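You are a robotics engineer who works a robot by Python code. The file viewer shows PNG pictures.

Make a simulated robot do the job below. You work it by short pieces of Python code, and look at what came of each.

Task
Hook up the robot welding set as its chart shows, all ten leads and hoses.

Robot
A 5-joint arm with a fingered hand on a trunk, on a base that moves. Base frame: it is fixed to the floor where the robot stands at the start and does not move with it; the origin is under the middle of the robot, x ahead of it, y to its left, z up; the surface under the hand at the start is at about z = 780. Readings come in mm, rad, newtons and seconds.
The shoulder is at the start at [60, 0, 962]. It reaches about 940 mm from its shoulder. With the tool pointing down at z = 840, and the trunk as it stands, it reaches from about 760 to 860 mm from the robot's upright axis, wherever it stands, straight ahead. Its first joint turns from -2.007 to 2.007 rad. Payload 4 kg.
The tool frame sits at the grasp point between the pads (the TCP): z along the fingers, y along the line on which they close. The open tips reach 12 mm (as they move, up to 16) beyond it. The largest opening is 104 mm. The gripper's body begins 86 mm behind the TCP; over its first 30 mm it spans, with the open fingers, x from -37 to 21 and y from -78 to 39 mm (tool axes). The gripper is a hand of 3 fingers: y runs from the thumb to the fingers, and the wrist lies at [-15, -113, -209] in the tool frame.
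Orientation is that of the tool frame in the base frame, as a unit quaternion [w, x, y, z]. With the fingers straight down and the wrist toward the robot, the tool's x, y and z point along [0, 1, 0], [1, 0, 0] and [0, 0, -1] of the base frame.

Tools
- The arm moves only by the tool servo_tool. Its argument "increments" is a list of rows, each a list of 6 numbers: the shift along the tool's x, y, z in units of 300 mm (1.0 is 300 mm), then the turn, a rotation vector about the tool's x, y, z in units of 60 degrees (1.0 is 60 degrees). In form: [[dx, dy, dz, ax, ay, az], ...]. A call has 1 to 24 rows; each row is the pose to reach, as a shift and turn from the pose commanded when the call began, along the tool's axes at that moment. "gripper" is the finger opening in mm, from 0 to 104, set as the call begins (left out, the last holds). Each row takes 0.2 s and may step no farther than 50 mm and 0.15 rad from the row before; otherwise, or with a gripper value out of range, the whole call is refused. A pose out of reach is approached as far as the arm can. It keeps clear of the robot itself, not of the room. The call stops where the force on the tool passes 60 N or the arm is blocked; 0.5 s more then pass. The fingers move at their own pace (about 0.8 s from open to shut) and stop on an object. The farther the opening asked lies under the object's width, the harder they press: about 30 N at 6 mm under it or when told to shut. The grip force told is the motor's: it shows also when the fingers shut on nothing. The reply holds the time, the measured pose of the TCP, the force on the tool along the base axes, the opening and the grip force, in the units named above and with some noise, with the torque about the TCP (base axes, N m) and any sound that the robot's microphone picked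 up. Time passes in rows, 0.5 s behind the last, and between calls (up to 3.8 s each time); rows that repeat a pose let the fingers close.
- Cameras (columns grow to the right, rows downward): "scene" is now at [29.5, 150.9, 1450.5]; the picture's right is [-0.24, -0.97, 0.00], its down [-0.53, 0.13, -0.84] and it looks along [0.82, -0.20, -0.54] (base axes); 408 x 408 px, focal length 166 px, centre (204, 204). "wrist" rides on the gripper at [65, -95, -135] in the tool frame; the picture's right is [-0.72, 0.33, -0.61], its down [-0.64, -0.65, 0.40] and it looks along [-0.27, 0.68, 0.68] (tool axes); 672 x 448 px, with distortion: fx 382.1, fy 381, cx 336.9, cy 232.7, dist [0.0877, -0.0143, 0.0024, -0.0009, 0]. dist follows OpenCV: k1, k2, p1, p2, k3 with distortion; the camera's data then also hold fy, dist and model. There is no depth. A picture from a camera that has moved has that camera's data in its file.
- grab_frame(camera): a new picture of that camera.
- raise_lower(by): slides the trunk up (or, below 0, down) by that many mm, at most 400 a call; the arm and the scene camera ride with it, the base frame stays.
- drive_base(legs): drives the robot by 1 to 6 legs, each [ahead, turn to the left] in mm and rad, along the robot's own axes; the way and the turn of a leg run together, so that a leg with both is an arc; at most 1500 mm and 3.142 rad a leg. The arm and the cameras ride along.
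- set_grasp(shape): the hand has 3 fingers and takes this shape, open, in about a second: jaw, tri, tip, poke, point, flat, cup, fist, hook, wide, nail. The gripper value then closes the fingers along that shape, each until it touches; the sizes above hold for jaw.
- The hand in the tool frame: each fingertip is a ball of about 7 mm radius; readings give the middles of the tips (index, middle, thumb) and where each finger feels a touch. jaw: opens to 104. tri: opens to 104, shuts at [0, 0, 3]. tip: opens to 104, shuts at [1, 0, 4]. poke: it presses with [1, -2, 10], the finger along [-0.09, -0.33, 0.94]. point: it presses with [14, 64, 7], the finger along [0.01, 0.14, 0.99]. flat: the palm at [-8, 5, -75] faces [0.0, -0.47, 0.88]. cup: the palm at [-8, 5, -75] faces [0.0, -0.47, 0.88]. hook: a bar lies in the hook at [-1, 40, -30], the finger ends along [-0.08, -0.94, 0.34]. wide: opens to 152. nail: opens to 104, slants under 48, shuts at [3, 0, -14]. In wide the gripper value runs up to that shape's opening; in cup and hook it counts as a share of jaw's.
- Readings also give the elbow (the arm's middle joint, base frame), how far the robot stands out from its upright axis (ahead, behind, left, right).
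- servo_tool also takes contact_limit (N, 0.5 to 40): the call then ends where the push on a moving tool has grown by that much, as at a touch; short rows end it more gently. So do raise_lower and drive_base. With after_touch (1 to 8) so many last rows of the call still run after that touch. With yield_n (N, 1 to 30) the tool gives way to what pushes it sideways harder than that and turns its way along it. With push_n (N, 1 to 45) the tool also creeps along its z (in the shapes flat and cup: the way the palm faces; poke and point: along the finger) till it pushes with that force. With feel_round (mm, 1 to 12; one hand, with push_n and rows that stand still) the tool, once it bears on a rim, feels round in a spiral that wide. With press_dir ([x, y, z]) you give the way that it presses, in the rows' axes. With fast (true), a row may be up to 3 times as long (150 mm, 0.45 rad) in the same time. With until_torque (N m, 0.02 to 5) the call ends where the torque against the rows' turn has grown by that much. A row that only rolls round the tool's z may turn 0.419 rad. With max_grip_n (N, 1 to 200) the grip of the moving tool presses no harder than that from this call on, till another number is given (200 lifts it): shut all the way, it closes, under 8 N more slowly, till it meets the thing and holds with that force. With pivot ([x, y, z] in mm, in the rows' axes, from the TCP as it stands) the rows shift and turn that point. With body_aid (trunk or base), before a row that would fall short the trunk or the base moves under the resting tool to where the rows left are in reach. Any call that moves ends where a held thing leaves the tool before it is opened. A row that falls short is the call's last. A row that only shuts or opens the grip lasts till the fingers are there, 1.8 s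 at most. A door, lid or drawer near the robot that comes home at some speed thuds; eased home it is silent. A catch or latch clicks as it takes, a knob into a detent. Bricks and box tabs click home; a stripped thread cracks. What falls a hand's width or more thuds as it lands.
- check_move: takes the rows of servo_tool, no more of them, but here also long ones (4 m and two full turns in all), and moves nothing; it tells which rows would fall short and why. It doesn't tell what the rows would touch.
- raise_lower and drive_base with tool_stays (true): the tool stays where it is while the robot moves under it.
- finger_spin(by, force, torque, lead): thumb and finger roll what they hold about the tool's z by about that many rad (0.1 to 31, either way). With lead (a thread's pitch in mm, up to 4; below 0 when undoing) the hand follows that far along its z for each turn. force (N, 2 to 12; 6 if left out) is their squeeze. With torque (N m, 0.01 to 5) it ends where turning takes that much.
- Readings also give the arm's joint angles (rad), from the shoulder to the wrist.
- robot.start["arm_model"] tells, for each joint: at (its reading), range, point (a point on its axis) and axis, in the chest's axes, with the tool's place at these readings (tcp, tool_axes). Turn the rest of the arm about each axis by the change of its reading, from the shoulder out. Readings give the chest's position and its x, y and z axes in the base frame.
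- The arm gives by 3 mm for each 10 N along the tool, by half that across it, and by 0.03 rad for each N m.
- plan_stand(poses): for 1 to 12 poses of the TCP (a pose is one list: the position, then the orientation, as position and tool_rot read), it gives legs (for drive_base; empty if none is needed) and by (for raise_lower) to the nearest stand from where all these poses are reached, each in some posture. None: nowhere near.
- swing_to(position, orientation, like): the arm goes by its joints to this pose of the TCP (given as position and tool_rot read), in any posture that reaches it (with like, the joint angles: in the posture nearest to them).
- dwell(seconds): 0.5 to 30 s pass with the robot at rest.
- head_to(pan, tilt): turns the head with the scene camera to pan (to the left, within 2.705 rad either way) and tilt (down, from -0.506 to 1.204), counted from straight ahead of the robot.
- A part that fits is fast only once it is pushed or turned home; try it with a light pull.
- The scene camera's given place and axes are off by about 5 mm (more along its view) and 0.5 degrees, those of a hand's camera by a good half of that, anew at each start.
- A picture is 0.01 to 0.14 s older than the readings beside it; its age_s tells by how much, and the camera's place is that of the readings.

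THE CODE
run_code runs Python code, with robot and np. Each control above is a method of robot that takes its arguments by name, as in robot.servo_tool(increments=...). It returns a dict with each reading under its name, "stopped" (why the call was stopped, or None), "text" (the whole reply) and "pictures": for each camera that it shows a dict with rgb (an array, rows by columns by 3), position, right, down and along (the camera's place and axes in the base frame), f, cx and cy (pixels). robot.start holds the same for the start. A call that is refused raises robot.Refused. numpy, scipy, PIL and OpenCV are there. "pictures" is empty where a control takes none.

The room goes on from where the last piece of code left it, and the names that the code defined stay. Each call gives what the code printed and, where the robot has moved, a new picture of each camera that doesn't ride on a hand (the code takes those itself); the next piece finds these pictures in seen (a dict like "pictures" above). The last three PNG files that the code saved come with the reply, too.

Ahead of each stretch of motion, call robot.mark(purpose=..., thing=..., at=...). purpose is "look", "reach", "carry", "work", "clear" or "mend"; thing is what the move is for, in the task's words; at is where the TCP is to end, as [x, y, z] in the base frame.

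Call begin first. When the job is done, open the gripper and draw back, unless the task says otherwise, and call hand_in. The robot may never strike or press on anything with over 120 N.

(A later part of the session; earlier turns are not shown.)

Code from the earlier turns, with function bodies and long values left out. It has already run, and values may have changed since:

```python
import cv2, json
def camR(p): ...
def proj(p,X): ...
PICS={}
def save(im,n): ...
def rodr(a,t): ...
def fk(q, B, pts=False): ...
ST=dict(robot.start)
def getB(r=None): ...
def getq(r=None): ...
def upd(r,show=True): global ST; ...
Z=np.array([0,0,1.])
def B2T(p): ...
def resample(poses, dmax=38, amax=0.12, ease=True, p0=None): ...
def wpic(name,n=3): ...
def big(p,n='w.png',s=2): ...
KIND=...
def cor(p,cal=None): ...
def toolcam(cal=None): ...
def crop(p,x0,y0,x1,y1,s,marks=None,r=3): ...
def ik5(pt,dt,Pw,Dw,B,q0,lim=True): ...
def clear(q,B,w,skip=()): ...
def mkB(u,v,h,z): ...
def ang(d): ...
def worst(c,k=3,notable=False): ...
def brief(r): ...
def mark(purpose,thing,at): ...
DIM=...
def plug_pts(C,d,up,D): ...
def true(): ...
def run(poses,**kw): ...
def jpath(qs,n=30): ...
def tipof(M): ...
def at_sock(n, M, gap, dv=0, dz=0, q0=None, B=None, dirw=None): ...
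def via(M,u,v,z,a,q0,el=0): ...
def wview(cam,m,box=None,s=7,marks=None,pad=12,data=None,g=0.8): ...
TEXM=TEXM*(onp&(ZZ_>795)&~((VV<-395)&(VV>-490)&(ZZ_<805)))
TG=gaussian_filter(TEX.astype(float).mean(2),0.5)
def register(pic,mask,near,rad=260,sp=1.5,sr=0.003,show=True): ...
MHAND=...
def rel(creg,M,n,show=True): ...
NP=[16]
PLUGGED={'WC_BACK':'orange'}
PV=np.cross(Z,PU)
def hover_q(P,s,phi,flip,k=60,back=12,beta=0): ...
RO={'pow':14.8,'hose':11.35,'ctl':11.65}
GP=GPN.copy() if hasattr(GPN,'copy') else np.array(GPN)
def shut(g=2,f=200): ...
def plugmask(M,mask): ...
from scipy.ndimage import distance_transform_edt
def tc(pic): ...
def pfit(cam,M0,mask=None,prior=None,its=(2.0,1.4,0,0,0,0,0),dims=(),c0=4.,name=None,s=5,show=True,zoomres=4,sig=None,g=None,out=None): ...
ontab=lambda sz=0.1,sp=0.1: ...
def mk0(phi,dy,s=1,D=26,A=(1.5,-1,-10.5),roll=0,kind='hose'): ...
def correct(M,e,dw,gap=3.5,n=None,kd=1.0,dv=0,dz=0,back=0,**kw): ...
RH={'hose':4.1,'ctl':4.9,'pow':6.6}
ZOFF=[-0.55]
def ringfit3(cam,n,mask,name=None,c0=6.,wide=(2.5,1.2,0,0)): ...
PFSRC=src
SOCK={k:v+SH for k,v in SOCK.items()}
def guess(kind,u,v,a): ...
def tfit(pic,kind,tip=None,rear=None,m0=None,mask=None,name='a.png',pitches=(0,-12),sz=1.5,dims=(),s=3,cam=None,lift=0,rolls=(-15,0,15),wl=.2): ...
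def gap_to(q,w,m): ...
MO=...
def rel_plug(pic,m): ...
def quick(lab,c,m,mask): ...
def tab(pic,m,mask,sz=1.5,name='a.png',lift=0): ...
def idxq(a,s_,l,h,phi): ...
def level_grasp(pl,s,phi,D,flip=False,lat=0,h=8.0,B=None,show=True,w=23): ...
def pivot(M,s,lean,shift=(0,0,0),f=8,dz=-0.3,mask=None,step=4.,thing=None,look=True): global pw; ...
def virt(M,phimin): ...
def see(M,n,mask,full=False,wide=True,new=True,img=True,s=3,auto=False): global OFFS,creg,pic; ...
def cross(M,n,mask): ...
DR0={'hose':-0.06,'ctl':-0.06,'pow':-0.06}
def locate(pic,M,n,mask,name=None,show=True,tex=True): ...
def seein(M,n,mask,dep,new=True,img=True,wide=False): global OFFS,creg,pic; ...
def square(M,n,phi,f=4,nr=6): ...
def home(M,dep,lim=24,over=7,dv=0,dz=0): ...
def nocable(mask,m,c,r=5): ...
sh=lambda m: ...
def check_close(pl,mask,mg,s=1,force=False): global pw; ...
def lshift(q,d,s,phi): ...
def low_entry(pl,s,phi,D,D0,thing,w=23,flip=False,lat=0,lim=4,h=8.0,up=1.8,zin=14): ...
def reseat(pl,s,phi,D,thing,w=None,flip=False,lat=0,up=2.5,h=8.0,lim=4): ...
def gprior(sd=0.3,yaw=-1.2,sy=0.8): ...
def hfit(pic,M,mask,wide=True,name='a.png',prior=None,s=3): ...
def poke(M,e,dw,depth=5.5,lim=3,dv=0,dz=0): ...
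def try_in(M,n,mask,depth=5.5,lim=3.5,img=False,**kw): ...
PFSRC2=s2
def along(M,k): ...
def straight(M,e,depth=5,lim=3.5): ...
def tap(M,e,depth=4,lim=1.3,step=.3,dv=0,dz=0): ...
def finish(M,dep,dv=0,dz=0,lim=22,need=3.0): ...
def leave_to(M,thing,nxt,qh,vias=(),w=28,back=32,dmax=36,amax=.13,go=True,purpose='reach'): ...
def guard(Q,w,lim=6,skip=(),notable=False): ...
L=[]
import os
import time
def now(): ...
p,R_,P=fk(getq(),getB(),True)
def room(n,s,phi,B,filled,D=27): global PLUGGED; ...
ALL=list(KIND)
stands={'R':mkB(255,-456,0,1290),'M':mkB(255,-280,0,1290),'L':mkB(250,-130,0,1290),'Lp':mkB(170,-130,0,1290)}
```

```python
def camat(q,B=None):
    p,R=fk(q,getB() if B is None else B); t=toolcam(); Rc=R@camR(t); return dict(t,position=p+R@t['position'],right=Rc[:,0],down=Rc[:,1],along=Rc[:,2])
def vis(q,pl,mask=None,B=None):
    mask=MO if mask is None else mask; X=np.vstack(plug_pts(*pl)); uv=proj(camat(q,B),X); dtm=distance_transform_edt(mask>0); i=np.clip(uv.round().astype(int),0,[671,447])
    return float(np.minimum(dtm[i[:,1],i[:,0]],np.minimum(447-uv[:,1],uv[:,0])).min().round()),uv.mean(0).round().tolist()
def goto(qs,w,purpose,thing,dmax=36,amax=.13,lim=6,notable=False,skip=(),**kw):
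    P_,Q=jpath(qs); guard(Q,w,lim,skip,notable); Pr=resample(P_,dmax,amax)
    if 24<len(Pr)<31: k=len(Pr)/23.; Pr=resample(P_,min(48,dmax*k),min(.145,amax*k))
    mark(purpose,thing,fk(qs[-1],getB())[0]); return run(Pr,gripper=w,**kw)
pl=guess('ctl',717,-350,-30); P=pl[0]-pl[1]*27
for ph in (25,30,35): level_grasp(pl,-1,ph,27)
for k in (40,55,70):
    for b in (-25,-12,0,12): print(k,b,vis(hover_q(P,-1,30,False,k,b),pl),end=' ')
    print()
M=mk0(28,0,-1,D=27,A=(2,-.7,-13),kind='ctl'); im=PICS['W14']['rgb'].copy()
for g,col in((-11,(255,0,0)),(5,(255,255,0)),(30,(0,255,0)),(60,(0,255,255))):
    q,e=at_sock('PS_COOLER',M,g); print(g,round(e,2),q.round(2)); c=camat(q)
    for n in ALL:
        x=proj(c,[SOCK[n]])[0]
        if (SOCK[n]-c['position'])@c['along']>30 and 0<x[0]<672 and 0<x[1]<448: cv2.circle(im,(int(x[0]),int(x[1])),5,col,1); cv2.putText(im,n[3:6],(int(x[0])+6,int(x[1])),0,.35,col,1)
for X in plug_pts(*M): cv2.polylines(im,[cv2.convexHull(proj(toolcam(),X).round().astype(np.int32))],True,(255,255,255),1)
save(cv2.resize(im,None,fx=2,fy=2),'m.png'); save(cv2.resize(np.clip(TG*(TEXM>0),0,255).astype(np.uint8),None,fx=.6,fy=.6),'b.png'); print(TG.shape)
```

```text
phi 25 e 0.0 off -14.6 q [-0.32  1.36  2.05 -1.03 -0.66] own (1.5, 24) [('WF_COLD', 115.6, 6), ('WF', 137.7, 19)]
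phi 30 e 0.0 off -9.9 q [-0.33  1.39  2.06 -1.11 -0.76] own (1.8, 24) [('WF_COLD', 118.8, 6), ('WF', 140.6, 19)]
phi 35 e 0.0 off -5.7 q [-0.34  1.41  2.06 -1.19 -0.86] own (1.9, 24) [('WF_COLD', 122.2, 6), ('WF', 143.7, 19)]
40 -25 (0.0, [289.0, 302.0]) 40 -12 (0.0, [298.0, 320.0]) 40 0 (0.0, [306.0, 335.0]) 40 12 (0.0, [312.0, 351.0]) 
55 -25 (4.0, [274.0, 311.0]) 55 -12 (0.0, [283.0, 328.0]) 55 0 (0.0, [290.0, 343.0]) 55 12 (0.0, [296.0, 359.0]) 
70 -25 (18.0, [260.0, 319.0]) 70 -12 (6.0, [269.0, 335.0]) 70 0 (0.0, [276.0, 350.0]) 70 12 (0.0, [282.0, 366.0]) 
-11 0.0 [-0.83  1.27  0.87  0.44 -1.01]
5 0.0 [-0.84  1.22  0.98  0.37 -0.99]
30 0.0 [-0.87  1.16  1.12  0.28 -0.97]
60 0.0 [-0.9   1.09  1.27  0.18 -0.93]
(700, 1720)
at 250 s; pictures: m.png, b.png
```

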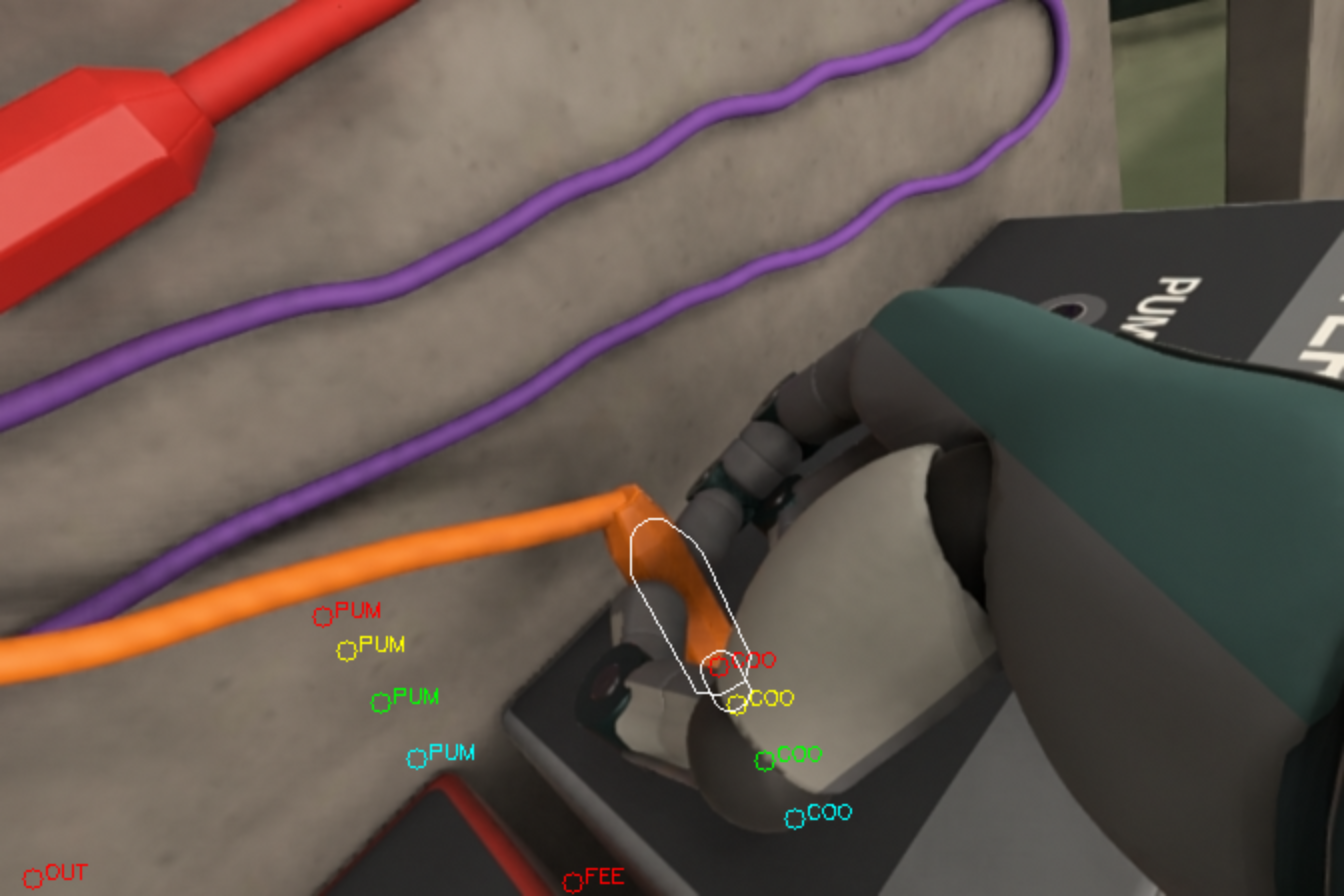

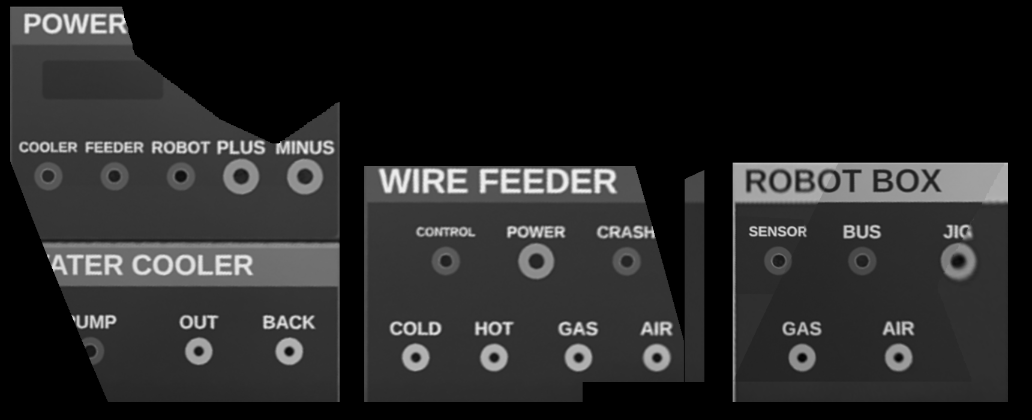

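```python
qh=hover_q(P,-1,32,False,62,-22); print(B2T(fk(qh,getB())[0]))
qm=(getq()+qh)/2; qm=lshift(qm,Z*25,-1,25)
goto([qm,qh],23,'reach','white lead plug')
```

```text
[ 710.246 -344.809  829.647]
path [('table', 52.3, (0, 60)), ('WF', 94.9, (6, 36)), ('RB', 95.1, (6, 33))]
t 255.7 stop None T [ 709.8 -346.   831.2] F [0.2 0.1 0. ] w 22.7 ff 0.0 q [-0.351  1.237  2.21  -1.131 -0.808] cz 1289.7
    fingertips: [[2.3, 20.0, -13.5], [-9.2, -4.8, -47.3], [2.8, -19.3, -14.9]]
    stops so far: 1, the hardest at 66 N
at 256 s; pictures: scene
```

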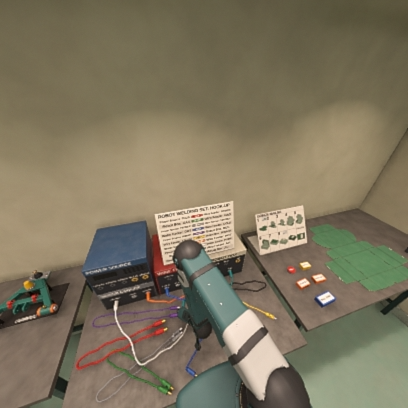

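```python
NP[0]+=1; pw=wpic('H%d'%NP[0]); big(pw); now()
print(proj(cor(pw),[pl[0]+pl[1]*11,pl[0]-pl[1]*46])*2)
```

```text
[05:25]
[[561.747 674.028]
 [464.903 557.871]]
at 256 s; pictures: w.png
```

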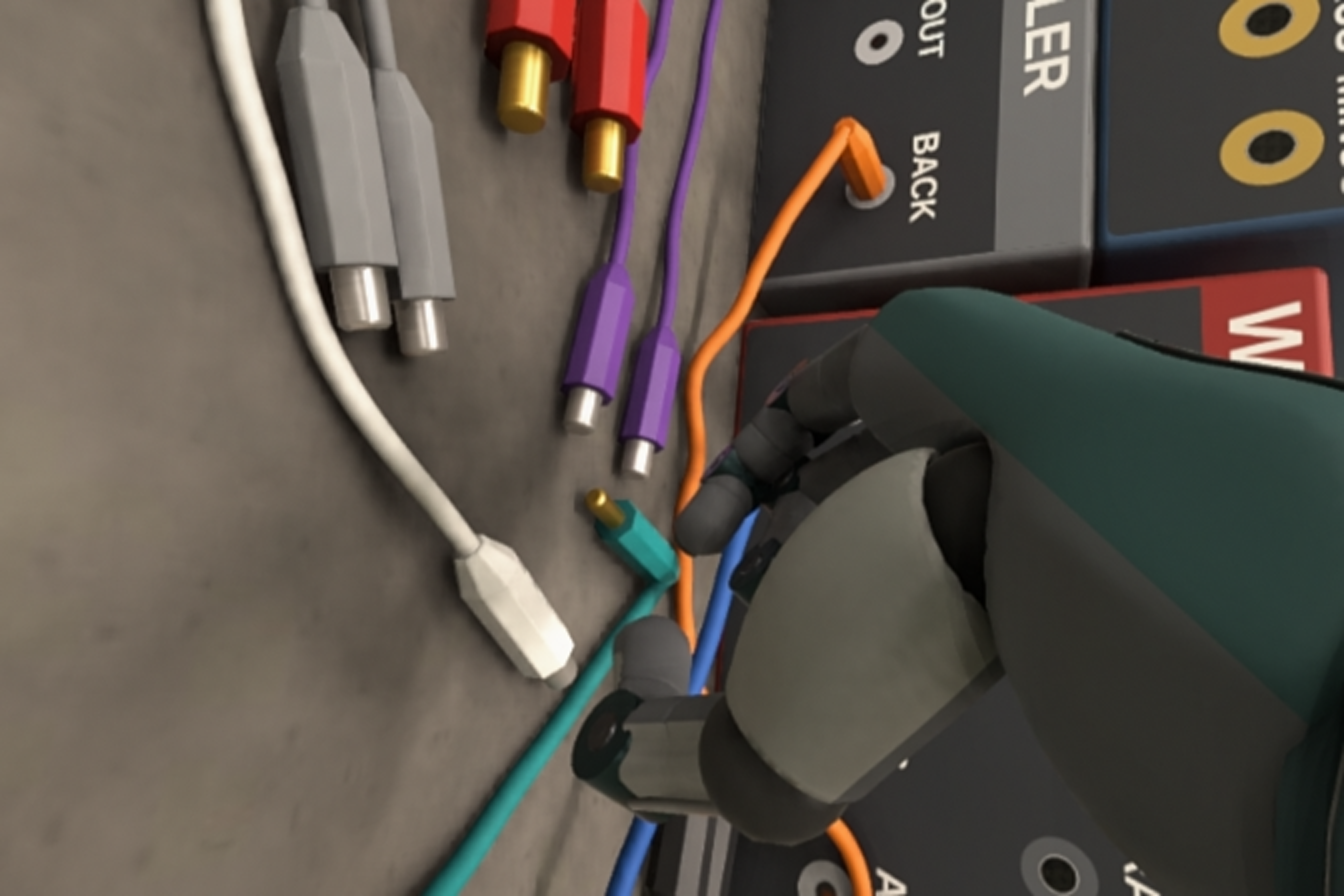

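```python
PW1=pw
pl=tfit(pw,'ctl',(568,680),(468,545),mask=MO,name='a.png')
for ph in (28,32,36): level_grasp(pl,-1,ph,27)
c=cor(pw); LOOSE={}
for nm,kind,tip,rear in (('grey1','ctl',(365,322),(312,8)),('grey2','ctl',(425,348),(385,70)),('purp1','ctl',(580,428),(618,265)),('purp2','ctl',(637,472),(668,328)),('tealB','hose',(593,495),(672,578))):
    print(nm); LOOSE[nm]=tfit(pw,kind,tip,rear,mask=MO,name=None)
print(pw['rgb'][300:315,255:262].reshape(-1,3).mean(0))
```

```text
plug mid [ 717.9 -348.3  787.2] low -1.0 ang -33.6 pitch 0.9 roll 3 err 0.17 scores [178, 178, 178, 133, -8, -28]
   mid [ 718.9 -348.5  786.4] low -1.7 ang -33.5 pitch 0.9 cost 0.9
phi 28 e 0.0 off -8.0 q [-0.33  1.37  2.05 -1.07 -0.72] own (2.0, 24) [('WF_COLD', 114.9, 6), ('WF', 137.4, 19)]
phi 32 e 0.0 off -4.5 q [-0.34  1.4   2.05 -1.13 -0.8 ] own (2.1, 24) [('WF_COLD', 117.6, 6), ('WF', 139.8, 19)]
phi 36 e 0.0 off -1.3 q [-0.34  1.42  2.05 -1.2  -0.88] own (2.2, 24) [('WF_COLD', 120.4, 6), ('WF', 142.2, 19)]
grey1
plug mid [ 637.3 -268.   793.3] low 4.1 ang -71.0 pitch 4.7 roll 0 err 0.21 scores [156, 128, 2, 1, -5, -28]
   mid [ 639.9 -265.8  789.8] low 1.4 ang -69.2 pitch 2.1 cost 0.9
grey2
plug mid [ 653.4 -265.4  790.2] low -0.4 ang -59.3 pitch -6.7 roll -14 err 0.17 scores [197, 192, 11, 4, -14, -37]
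   mid [ 655.  -264.9  789.5] low -0.5 ang -61.2 pitch -5.9 cost 1.43
purp1
plug mid [ 742.1 -262.1  787.3] low -1.1 ang -97.2 pitch -1.5 roll -40 err 0.18 scores [209, 209, 207, 207, 206, 41]
   mid [ 738.6 -263.3  789.3] low 1.3 ang -100.8 pitch 0.8 cost 0.42
purp2
plug mid [ 783.  -267.3  785.8] low -2.6 ang -96.6 pitch -1.4 roll -38 err 0.22 scores [184, 184, 161, 161, 160, 160]
   mid [ 775.8 -269.1  789.3] low 1.3 ang -98.8 pitch -0.4 cost 0.6
tealB
plug mid [ 782.9 -322.5  787.8] low 0.4 ang 162.4 pitch 0.0 roll -2 err 0.15 scores [126, 126, 93, 92, 44, 11]
   mid [ 783.1 -322.7  787.8] low 0.2 ang 161.6 pitch -1.0 cost 0.87
[226.762 214.914 194.381]
at 256 s; pictures: a.png
```

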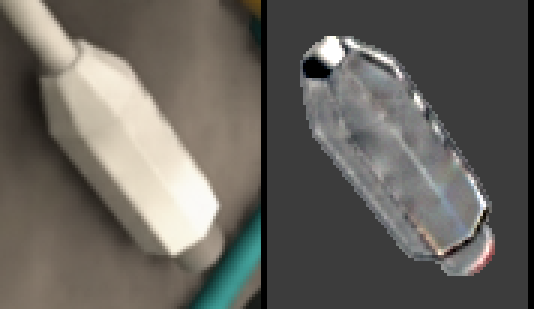

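```python
c=cor(pw); pl,cost=pfit(c,pl,nocable(MO,pl,c),prior=ontab(.4,.7),its=(1,0,0,0,0),show=False,g=1.5,c0=5); print(B2T(pl[0]-pl[1]*20).round(1),ang(pl[1]),cost)
def down(pl,s,phi,D,thing,w=23,flip=False,lat=0,h=8.0,lim=3.5,zin=16):
    B=getB(); qg=level_grasp(pl,s,phi,D,flip=flip,lat=lat,h=h,w=w); qs=[lshift(qg,Z*zin,s,phi),lshift(qg,Z*4,s,phi),lshift(qg,-Z*1.8,s,phi)]
    P_,Q=jpath(qs); mark('reach',thing,fk(qg,B)[0]); guard(Q[:61],w,-3.5); print('own',min(gap_to(q,w,pl) for q in Q[::3]))
    r=run(resample(P_[:31],12,.1,ease=False)+resample(P_[30:],4,.05),gripper=w,contact_limit=lim); print('left',B2T(fk(qg,B)[0]-true()[0]).round(1)); return qg
qg=down(pl,-1,32,27,'white lead plug',w=24)
NP[0]+=1; pw=wpic('H%d'%NP[0]); save(crop(pw,230,200,450,448,4),'w.png'); Mt=rel_plug(pw,pl)
```

```text
[ 717.5 -348.4  787.4] -33.17772873473221 0.6873468654603885
phi 32 e 0.0 off -4.7 q [-0.34  1.4   2.05 -1.13 -0.8 ] own (2.5, 24) [('WF_COLD', 118.7, 6), ('WF', 141.2, 19)]
path [('table', 11.7, (0, 60)), ('WF_COLD', 116.0, (6, 46)), ('WF', 141.2, (19, 60))]
own (2.5, 24)
t 259.2 stop stopped in row 13: the force on the tool changed by as much as was asked; the commanded pose now lies on the row's line, as far along as the tool got T [ 719.3 -348.7  777.3] F [-0.3 -0.4  0.6] w 24.2 ff 0.1 q [-0.337  1.396  2.053 -1.134 -0.805] cz 1289.7
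    fingertips: [[2.3, 20.0, -13.5], [-9.2, -4.8, -47.3], [1.9, -20.6, -15.0]]
    touch: [[6.0, 14.8, -6.5], -, [7.7, -15.4, -8.2]]
    stops so far: 1, the hardest at 66 N
    stopped in row 13: the force on the tool changed by as much as was asked; the commanded pose now lies on the row's line, as far along as the tool got
left [ 1.5 -0.6 -0.9]
   A [  3.1  -0.4 -12.7] tips [  2.1  -0.3 -14.2] touch [ 6.8 -0.3 -7.4] D 28.6 phi 31.5 yaw 5.1 tip [-30.8   2.7   8.1]
at 259 s; pictures: scene, w.png
```

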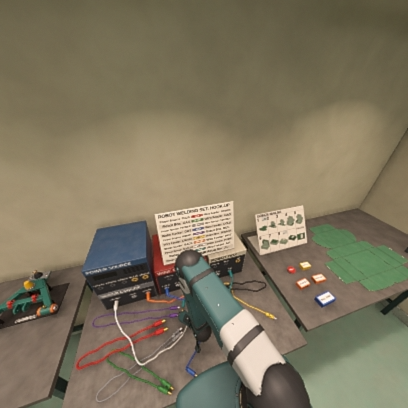

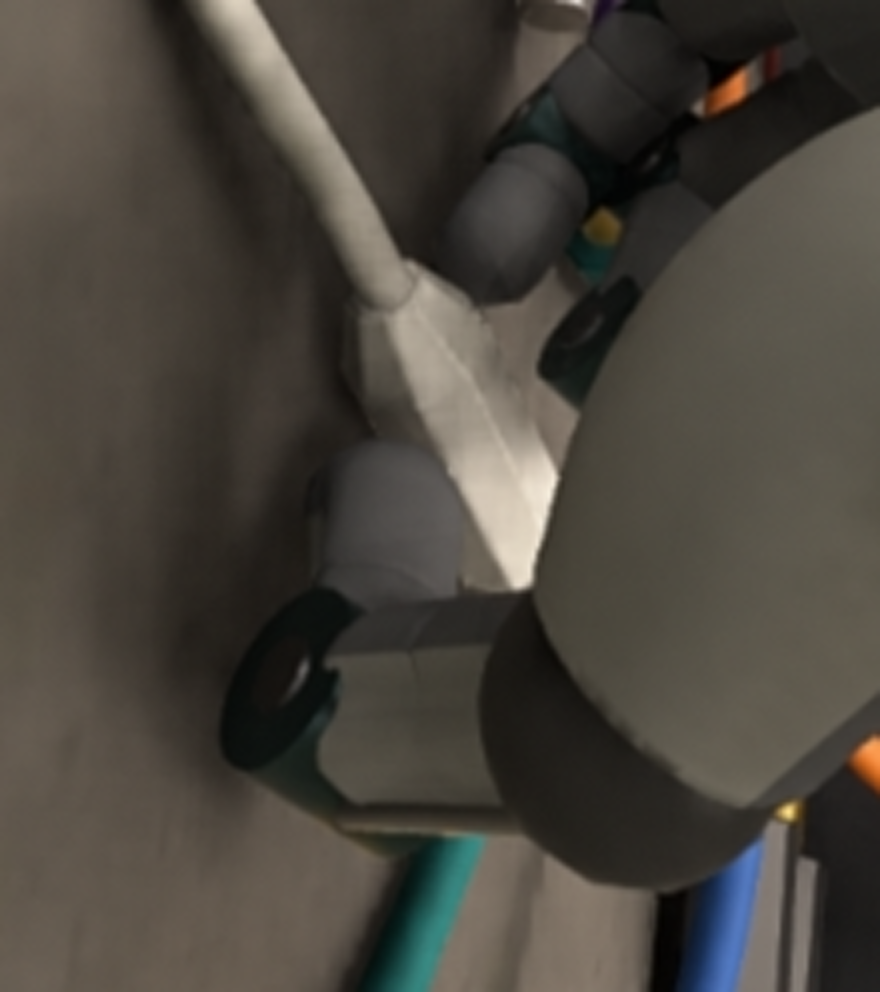

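```python
shut(); NP[0]+=1; pw=wpic('G%d'%NP[0],6); save(crop(pw,270,230,410,390,6),'w.png'); now()
```

```text
t 259.9 stop None T [ 719.4 -348.6  777.5] F [0.4 1.  2.3] w 15.6 ff 4.9 q [-0.339  1.396  2.054 -1.136 -0.805] cz 1289.7
    mean force: [-0.12, 0.04, 1.18]
    fingertips: [[3.2, 14.1, -13.5], [-9.2, -4.8, -47.3], [1.5, -15.5, -15.1]]
    touch: [[5.5, 9.4, -8.9], -, [3.5, -7.6, -13.8]]
    stops so far: 1, the hardest at 66 N
[05:26]
at 260 s; pictures: scene, w.png
```

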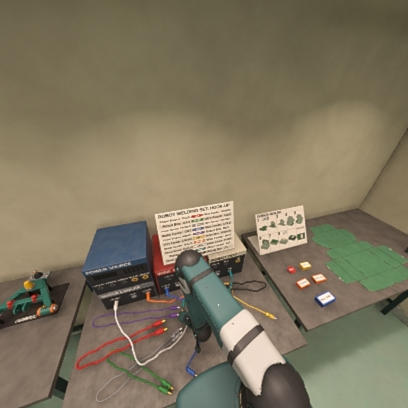

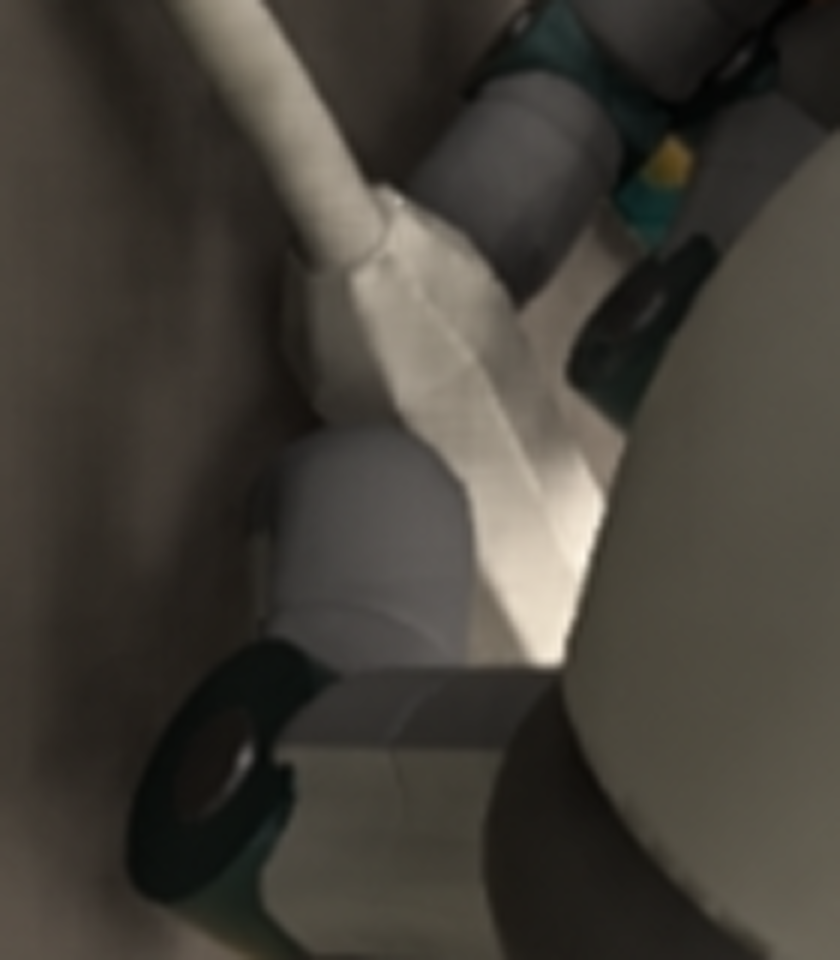

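```python
def polymask(pts,org,s,grow=1):
    m=np.zeros((448*4,672*4),np.uint8); cv2.fillPoly(m,[((np.array(pts)/s+org)*4).round().astype(np.int32)],1); m=cv2.resize(m.astype(np.float32),(672,448),interpolation=cv2.INTER_AREA)>.05
    return (cv2.dilate(m.astype(np.uint8),np.ones((1+2*grow,)*2,np.uint8))==0).astype(np.uint8)
TIPN=polymask([(250,660),(248,500),(300,442),(380,425),(440,452),(470,500),(473,665),(565,668),(565,900),(130,900),(150,740)],(270,230),6)
BASEN=polymask([(565,668),(580,590),(600,520),(640,380),(720,250),(840,130),(2400,130),(2400,1300),(480,1300),(485,800),(520,710)],(270,230),6)
MN=TIPN*BASEN
def cablemask(M,mask,pts=None,r=5):
    return nocable(mask,M,toolcam(),r)
r=upd(robot.dwell(seconds=.5),False); brief(r); NP[0]+=1; pw=wpic('G%d'%NP[0],6)
M0=mk0(31.5,0,-1,D=28.5,A=(3,-.7,-12.7),kind='ctl'); M0=(M0[0],M0[1],Mt[2],M0[3])
for kw in ({},dict(g=1.5,c0=5)):
    FITKW=kw; M=hfit(pw,M0,nocable(MN,M0,toolcam(),4.2),s=6)
save(wview(tc(pw),M,box=(290,240,400,380),s=7),'b.png')
```

```text
t 260.4 stop None T [ 719.2 -348.8  777.3] F [1.2 0.1 1.3] w 12.9 ff 15.9 q [-0.339  1.396  2.054 -1.136 -0.805] cz 1289.7
    mean force: [0.18, 0.31, 1.77]
    fingertips: [[3.2, 12.5, -14.2], [-8.4, -4.0, -50.2], [2.5, -13.8, -16.0]]
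    touch: [[0.5, 8.7, -9.6], -, [0.6, -7.8, -9.6]]
    stops so far: 1, the hardest at 66 N
   cost 1.04   A [  3.6   0.2 -14. ] tips [  2.8  -0.7 -15.1] touch [ 0.6  0.4 -9.6] D 28.7 phi 32.2 yaw 0.9 tip [-30.3   0.3   7.3]
   cost 0.86   A [  3.6   0.2 -14. ] tips [  2.8  -0.7 -15.1] touch [ 0.6  0.4 -9.6] D 28.8 phi 32.0 yaw 0.8 tip [-30.4   0.2   7.3]
at 261 s; pictures: scene, a.png, b.png
```

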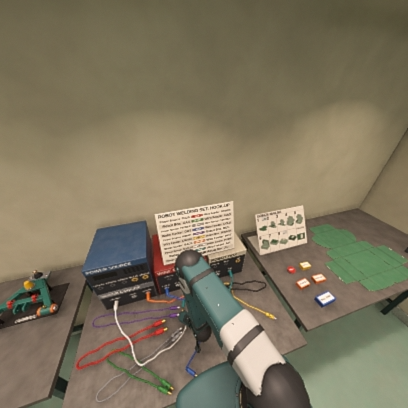

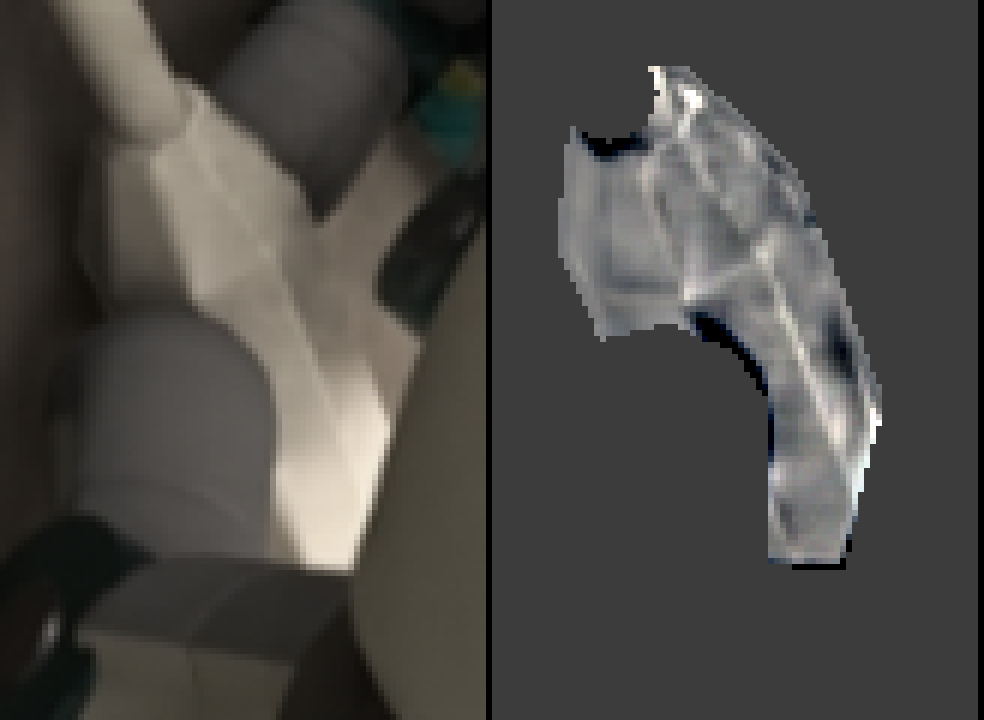

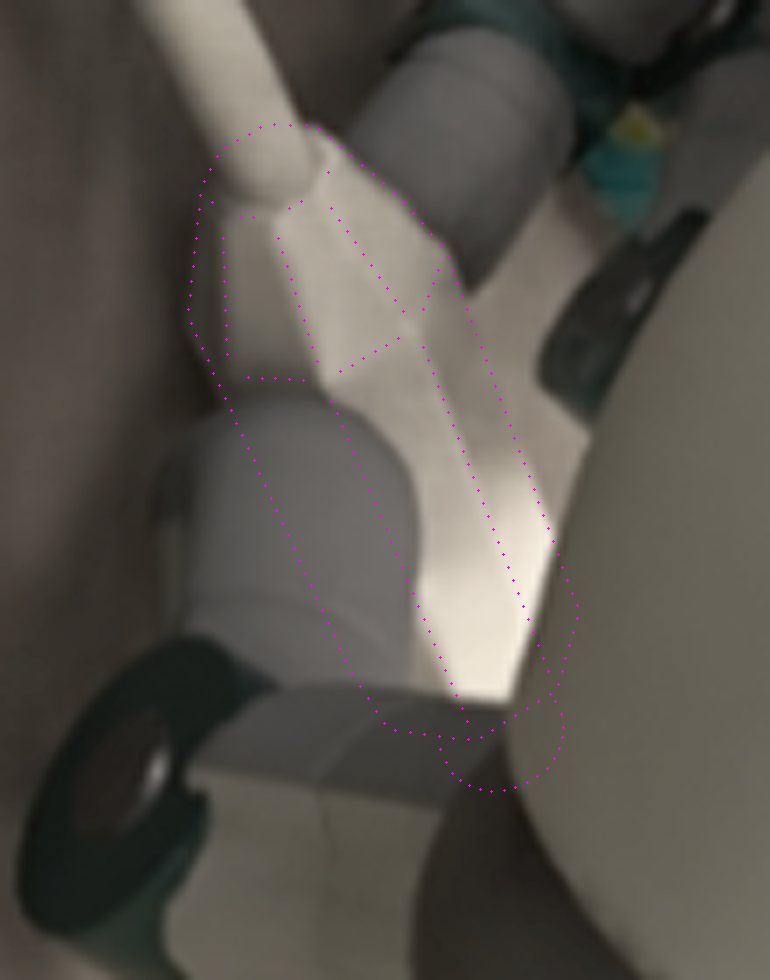

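```python
TIPN=polymask([(185,690),(185,470),(215,415),(280,392),(340,405),(390,440),(418,500),(420,580),(415,690),(512,703),(512,980),(330,980),(160,905),(70,930),(15,860),(60,730),(150,650)],(290,240),7)
BASEN=polymask([(512,703),(550,545),(590,435),(640,330),(700,235),(770,150),(2800,150),(2800,1500),(420,1500),(410,900),(450,780)],(290,240),7)
MN=TIPN*BASEN; M=hfit(pw,M,nocable(MN,M,toolcam(),5),wide=False,name=None)
MNH=MN*MHAND
im=pw['rgb'].copy(); im[MNH==0]//=2; n='PS_COOLER'; a=np.linspace(0,6.28,24)
for g,dv,dz,col in((14,0,45,(255,0,0)),(14,0,60,(255,255,0)),(40,0,45,(0,255,0)),(14,-25,45,(0,255,255)),(14,-20,0,(255,0,255))):
    q,e=at_sock(n,M,g,dv,dz); c=camat(q); print(e)
    for m in ('PS_COOLER','PS_FEEDER'): cv2.polylines(im,[proj(c,SOCK[m]+RO[KIND[m]]*(np.cos(a)[:,None]*PV+np.sin(a)[:,None]*Z)).round().astype(np.int32)],True,col,1)
save(cv2.resize(im,None,fx=2,fy=2),'m.png')
print({k:B2T(v).round(1).tolist() for k,v in SOCK.items()},RO,RH,DR0,ZOFF)
```

```text
cost 0.78   A [  3.6   0.2 -13.9] tips [  2.8  -0.7 -15.1] touch [ 0.6  0.4 -9.6] D 28.8 phi 32.0 yaw 0.8 tip [-30.5   0.2   7.3]
2.705262411679478e-13
1.4692138374805476e-13
4.1880459911441124e-13
1.7176066438561672e-12
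5.58006774528602e-12
{'PS_COOLER': [880.9, 61.9, 987.3], 'PS_FEEDER': [881.0, 6.7, 987.3], 'PS_ROBOT': [881.0, -48.7, 987.3], 'PS_PLUS': [881.1, -98.9, 987.3], 'PS_MINUS': [881.1, -152.2, 987.3], 'WC_PUMP': [880.5, 27.2, 841.4], 'WC_OUT': [880.6, -63.7, 841.4], 'WC_BACK': [880.6, -139.0, 841.4], 'WF_CONTROL': [881.1, -269.2, 916.9], 'WF_POWER': [881.2, -345.0, 916.9], 'WF_CRASH': [881.2, -420.8, 916.9], 'WF_COLD': [881.1, -243.8, 836.2], 'WF_HOT': [881.1, -309.5, 836.2], 'WF_GAS': [881.2, -380.2, 836.2], 'WF_AIR': [881.2, -445.9, 836.2], 'RB_SENSOR': [881.2, -546.7, 916.9], 'RB_BUS': [881.2, -616.7, 916.9], 'RB_JIG': [881.3, -696.3, 916.9], 'RB_GAS': [881.2, -566.3, 836.2], 'RB_AIR': [881.3, -647.0, 836.2]} {'pow': 14.8, 'hose': 11.35, 'ctl': 11.65} {'hose': 4.1, 'ctl': 4.9, 'pow': 6.6} {'hose': -0.06, 'ctl': -0.06, 'pow': -0.06} [-0.55]
at 261 s; pictures: m.png
```

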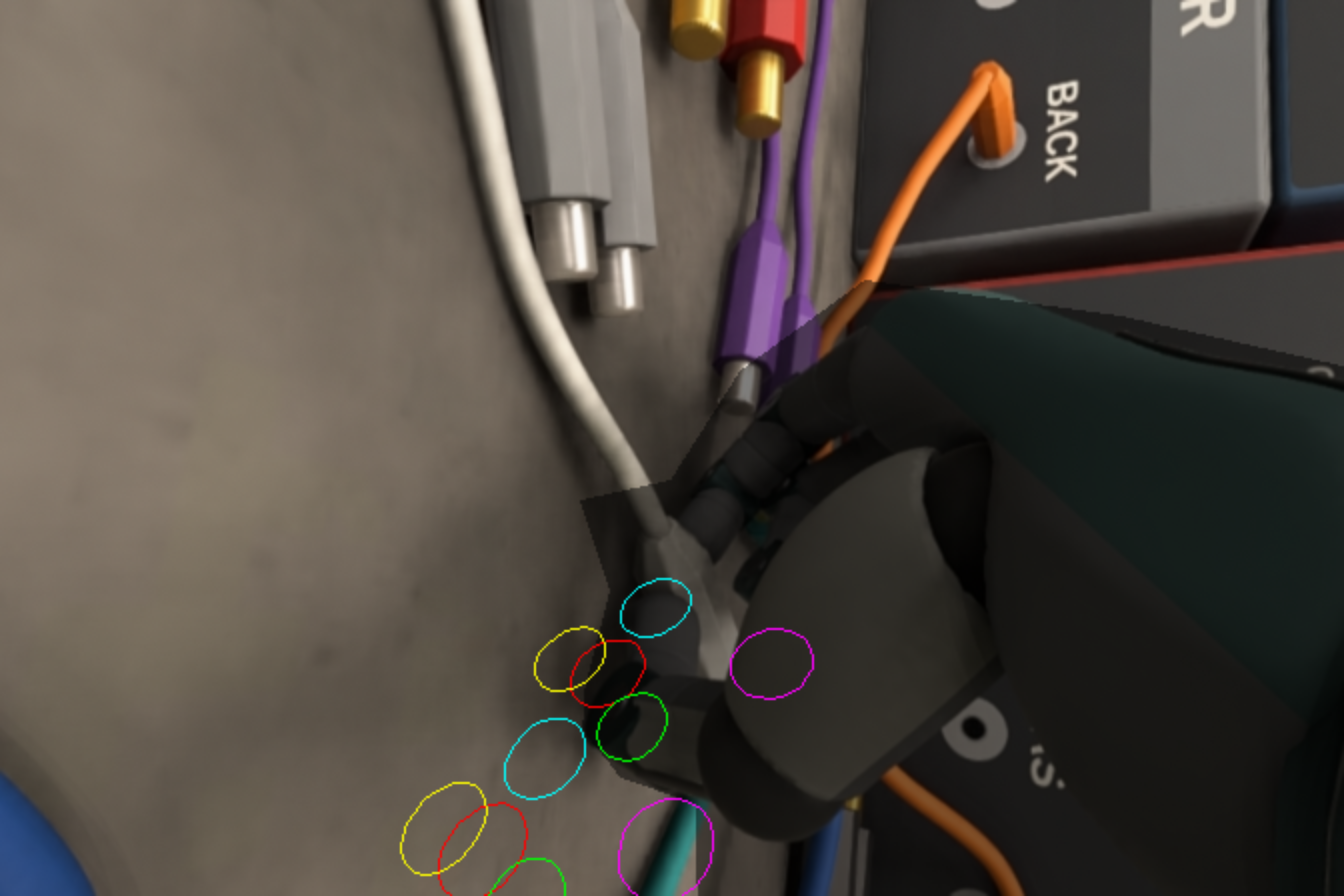

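```python
def carry2(M,n,vias,thing,gap=8,dv=0,dz=0,last=(28,0,6),lift=22,dmax=34,amax=.12,lim=4,go=True,w=14):
    qe,e=at_sock(n,M,gap,dv,dz); B=getB()
    if e>.3: print('end ik',e)
    qs=[]; q=getq()
    if lift:
        p0,R0=fk(q,B); q,e=ik5(GP,M[1],p0+R0@GP+Z*lift,R0@M[1],B,q); qs.append(q)
    for v in vias:
        q=v if isinstance(v,np.ndarray) else via(M,*v[:4],q,*v[4:]); qs.append(q)
    qs+=[at_sock(n,M,gap+last[0],last[1]+dv,last[2]+dz,q0=qe)[0],qe]
    P_,Q=jpath(qs); Pr=resample(P_,dmax,amax)
    if 24<len(Pr)<30: k=len(Pr)/23.; Pr=resample(P_,min(48,dmax*k),min(.145,amax*k))
    qh=at_sock(n,M,-M[3]['Lp'],q0=qe)[0]; tips=B2T(np.array([p+R@tipof(M) for p,R in P_]))
    print('rows',len(Pr),'q range',Q.min(0).round(2),Q.max(0).round(2),'home',worst(clear(qh,B,w),2),'tip max u',tips[:,0].max().round(1),'min z',tips[30:,2].min().round(1)); guard(Q[30:],w,lim)
    if not go: print(B2T(np.array([p+R@tipof(M) for p,R in Pr])).round(0).tolist()); return
    mark('carry',thing,fk(qh,B)[0]); return run(Pr)
carry2(M,'PS_COOLER',[(745,-290,880,-20),(780,-110,970,-5)],'white lead plug to power source COOLER',gap=9,dv=-18,dz=10,last=(25,-28,0))
```

```text
rows 17 q range [-0.83  0.85  1.19 -1.14 -1.03] [-0.34  1.4   2.19  0.19 -0.8 ] home [('PS', 16.3, 19), ('WC_PUMP', 133.7, 0)] tip max u 871.9 min z 859.5
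path [('PS', 36.5, (19, 120)), ('table', 69.6, (0, 0)), ('WF_COLD', 103.8, (19, 0))]
t 264.5 stop None T [846.8  39.9 987.5] F [-0.  -0.1 -0.5] w 10.1 ff 13.7 q [-0.824  1.122  1.178  0.199 -1.026] cz 1289.7
    fingertips: [[6.0, 13.0, -13.8], [-8.5, -2.1, -59.1], [2.9, -12.6, -14.4]]
    touch: [[3.9, 7.3, -11.8], -, [2.8, -8.0, -13.8]]
    stops so far: 1, the hardest at 66 N
at 265 s; pictures: scene
```

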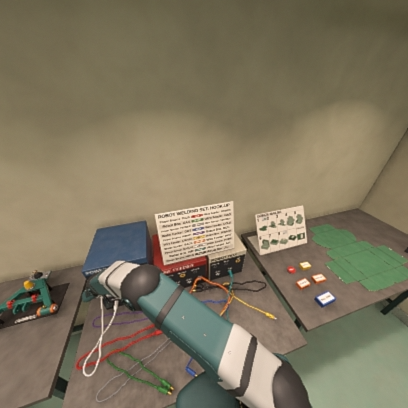

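```python
NP[0]+=1; pic=wpic('V%d'%NP[0],6); big(pic); now(); print(ST['finger_force'],ST['fingertips'])
M=hfit(pic,M,nocable(MN,M,toolcam(),5),wide=True,s=5)
```

```text
[05:28]
13.7 [[6.0, 13.0, -13.8], [-8.5, -2.1, -59.1], [2.9, -12.6, -14.4]]
   cost 0.85   A [  4.7  -0.2 -13.6] tips [  4.4   0.2 -14.1] touch [  3.4  -0.4 -12.8] D 29.2 phi 27.6 yaw 0.6 tip [-31.    4.1   5.2]
at 265 s; pictures: w.png, a.png
```

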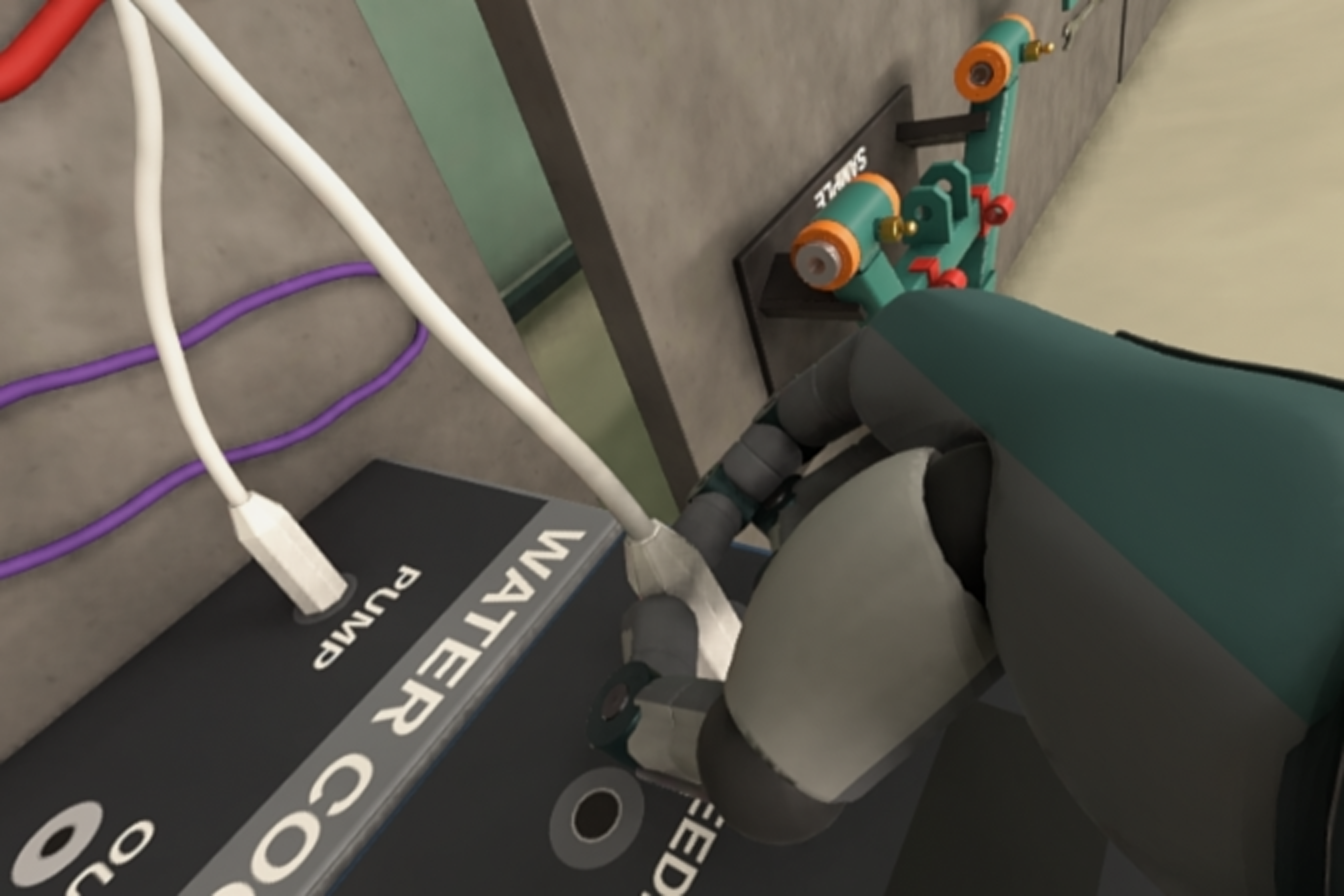

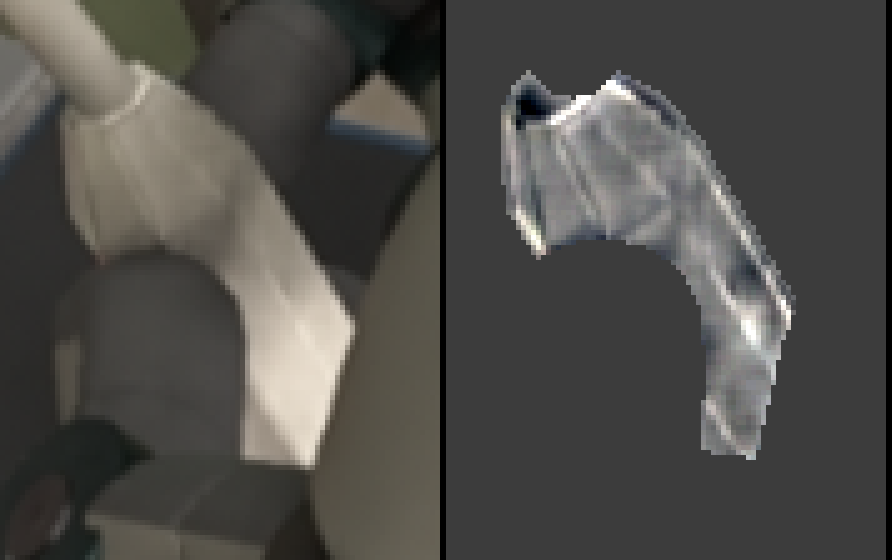

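```python
def rfit(pic,M,mask,rolls=(-20,-10,0,10,20),name='a.png',s=5,cab=5,prior=None):
    res=[]; pr_=prior or gprior(); mk_=nocable(mask,M,toolcam(),cab) if cab else mask
    for ro in rolls:
        m=(M[0],M[1],rodr(M[1],np.radians(ro))@M[2],M[3]); m,cost=pfit(tc(pic),m,mk_,prior=pr_,its=(1.2,0,0,0,0,0),show=False,**FITKW); res.append((cost,ro,m))
    print('   ',[(ro,round(c,2),tipof(m).round(1).tolist()) for c,ro,m in res]); res.sort(key=lambda x:x[0])
    return hfit(pic,res[0][2],mk_,wide=False,name=name,s=s,prior=prior)
M=rfit(pic,M,MN)
n='PS_COOLER'; c0=cor(pic)
for nn in ('PS_FEEDER','WC_OUT'):
    o=ringfit3(c0,nn,MNH,name='b.png' if nn=='PS_FEEDER' else None); print(nn,B2T(o[1]).round(2),o[2:]); rel(o[0],M,n)
ct=register(pic,MNH,SOCK[n],rad=220); rel(ct,M,n)
o=ringfit3(ct,'PS_FEEDER',MNH); print(B2T(o[1]).round(2),o[2:]); rel(o[0],M,n); now()
```

```text
[(-20, np.float64(1.05), [-31.1, 4.7, 6.1]), (-10, np.float64(0.88), [-30.8, 4.5, 5.6]), (0, np.float64(0.83), [-30.5, 4.1, 5.2]), (10, np.float64(0.84), [-30.7, 4.3, 5.2]), (20, np.float64(1.18), [-31.1, 4.7, 6.1])]
   cost 0.82   A [  4.6  -0.1 -13.7] tips [  4.4   0.2 -14.1] touch [  3.4  -0.4 -12.8] D 28.7 phi 28.2 yaw 0.6 tip [-30.4   4.1   5.2]
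PS_FEEDER [0.82 2.1  2.1 ] (np.float64(0.16191649435335), np.float64(1.635245570768948))
   tip(depth,left,up) [ -4.1 -11.7  14.6] dir [6.2 2. ]
WC_OUT [1.97 2.81 0.98] (np.float64(-0.10358963658766716), np.float64(2.692068162271738))
   tip(depth,left,up) [ -2.9 -11.   13.5] dir [6.2 2. ]
reg [2.3 2.3 1.1] [0.21 0.03 0.05] sd [0.1 0.1 0.1] 8249 2.6
   tip(depth,left,up) [ -2.6 -11.6  13.5] dir [6.3 2.1]
[0.06 0.2  0.17] (np.float64(0.05087329401912688), np.float64(1.6075971179037367))
   tip(depth,left,up) [ -2.5 -11.4  13.7] dir [6.3 2.1]
[05:28]
at 265 s; pictures: a.png, b.png
```

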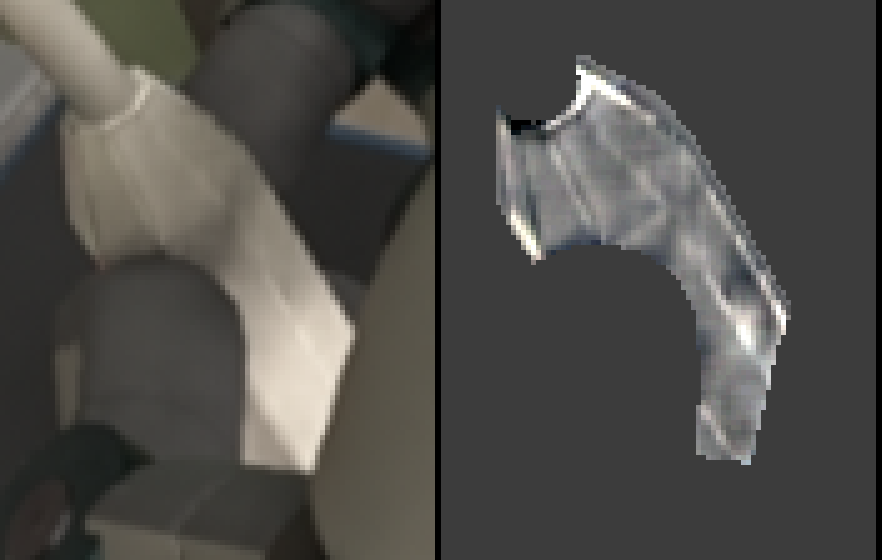

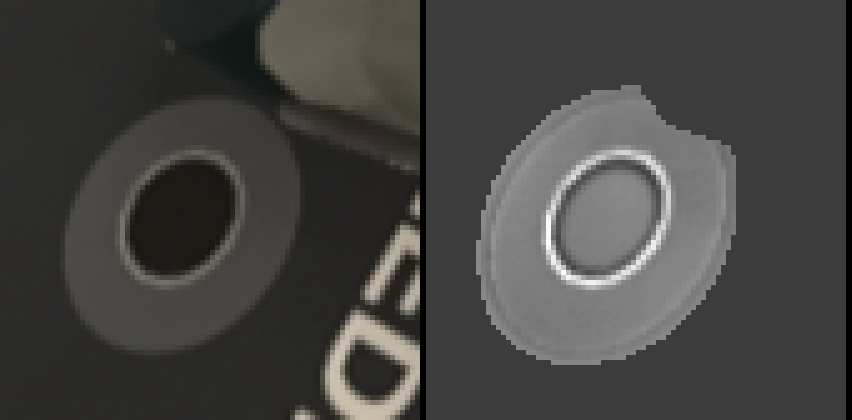

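```python
def see2(M,n,new=True,wide=False,rolls=None,rad=220,img=True,mask=None,extra=None):
    global pic,creg
    if new: NP[0]+=1; pic=wpic('V%d'%NP[0],6)
    mask=MN if mask is None else mask; cr_=5 if M[3]['W']<19 else 6.5
    if wide: M=hfit(pic,M,nocable(mask,M,toolcam(),cr_),wide=True,name=None)
    M=rfit(pic,M,mask,rolls,name='a.png' if img else None,s=4,cab=cr_) if rolls else hfit(pic,M,nocable(mask,M,toolcam(),cr_),wide=False,name='a.png' if img else None,s=4)
    mh=plugmask(M,mask*MHAND); mh=mh if extra is None else mh*extra
    creg=register(pic,mh,SOCK[n],rad=rad); p,R,e=rel(creg,M,n); d=R@M[1]; return M,e,np.degrees([d@PV,d[2]])
p,R_,e=rel(o[0],M,n); d=R_@M[1]; dw=np.degrees([d@PV,d[2]])
correct(M,e,dw,gap=3.0,kd=1,back=1.5)
```

```text
tip(depth,left,up) [ -2.5 -11.4  13.7] dir [6.3 2.1]
t 266.6 stop None T [842.3  57.1 974.3] F [ 0.2  0.5 -0.4] w 10.1 ff 14.0 q [-0.834  1.166  1.133  0.169 -0.88 ] cz 1289.7
    fingertips: [[2.9, 12.5, -14.3], [-8.5, -2.1, -59.1], [3.0, -14.3, -14.6]]
    touch: [[2.3, 7.0, -12.7], -, [3.5, -9.0, -14.9]]
    stops so far: 1, the hardest at 66 N
    [('PS', 29.6, 19), ('WC_PUMP', 131.6, 24)]
at 267 s; pictures: scene
```

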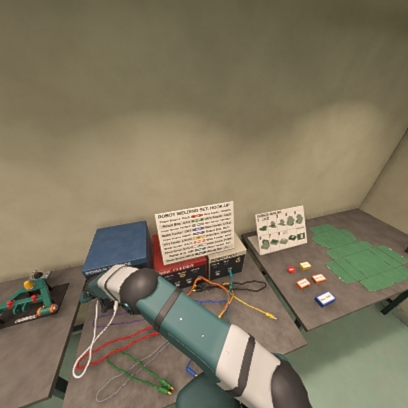

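```python
M,e,dw=see2(M,n,rolls=(-10,0,10)); big(pic); print(ST['finger_force'])
```

```text
[(-10, np.float64(0.9), [-32.0, 0.2, 2.4]), (0, np.float64(0.9), [-32.0, 0.1, 2.3]), (10, np.float64(0.91), [-32.1, 0.1, 2.4])]
   cost 0.96   A [  3.4  -0.9 -13.4] tips [  3.   -0.9 -14.4] touch [  2.9  -1.  -13.8] D 28.5 phi 23.3 yaw 1.5 tip [-33.2  -0.1   2.3]
reg [ 6.2 -2.1  1.3] [4.61 2.86 4.93] sd [0.2 0.2 0.2] 4877 4.7
   tip(depth,left,up) [-0.2 -9.7  3.3] dir [0.6 3.8]
14.0
at 267 s; pictures: a.png, w.png
```

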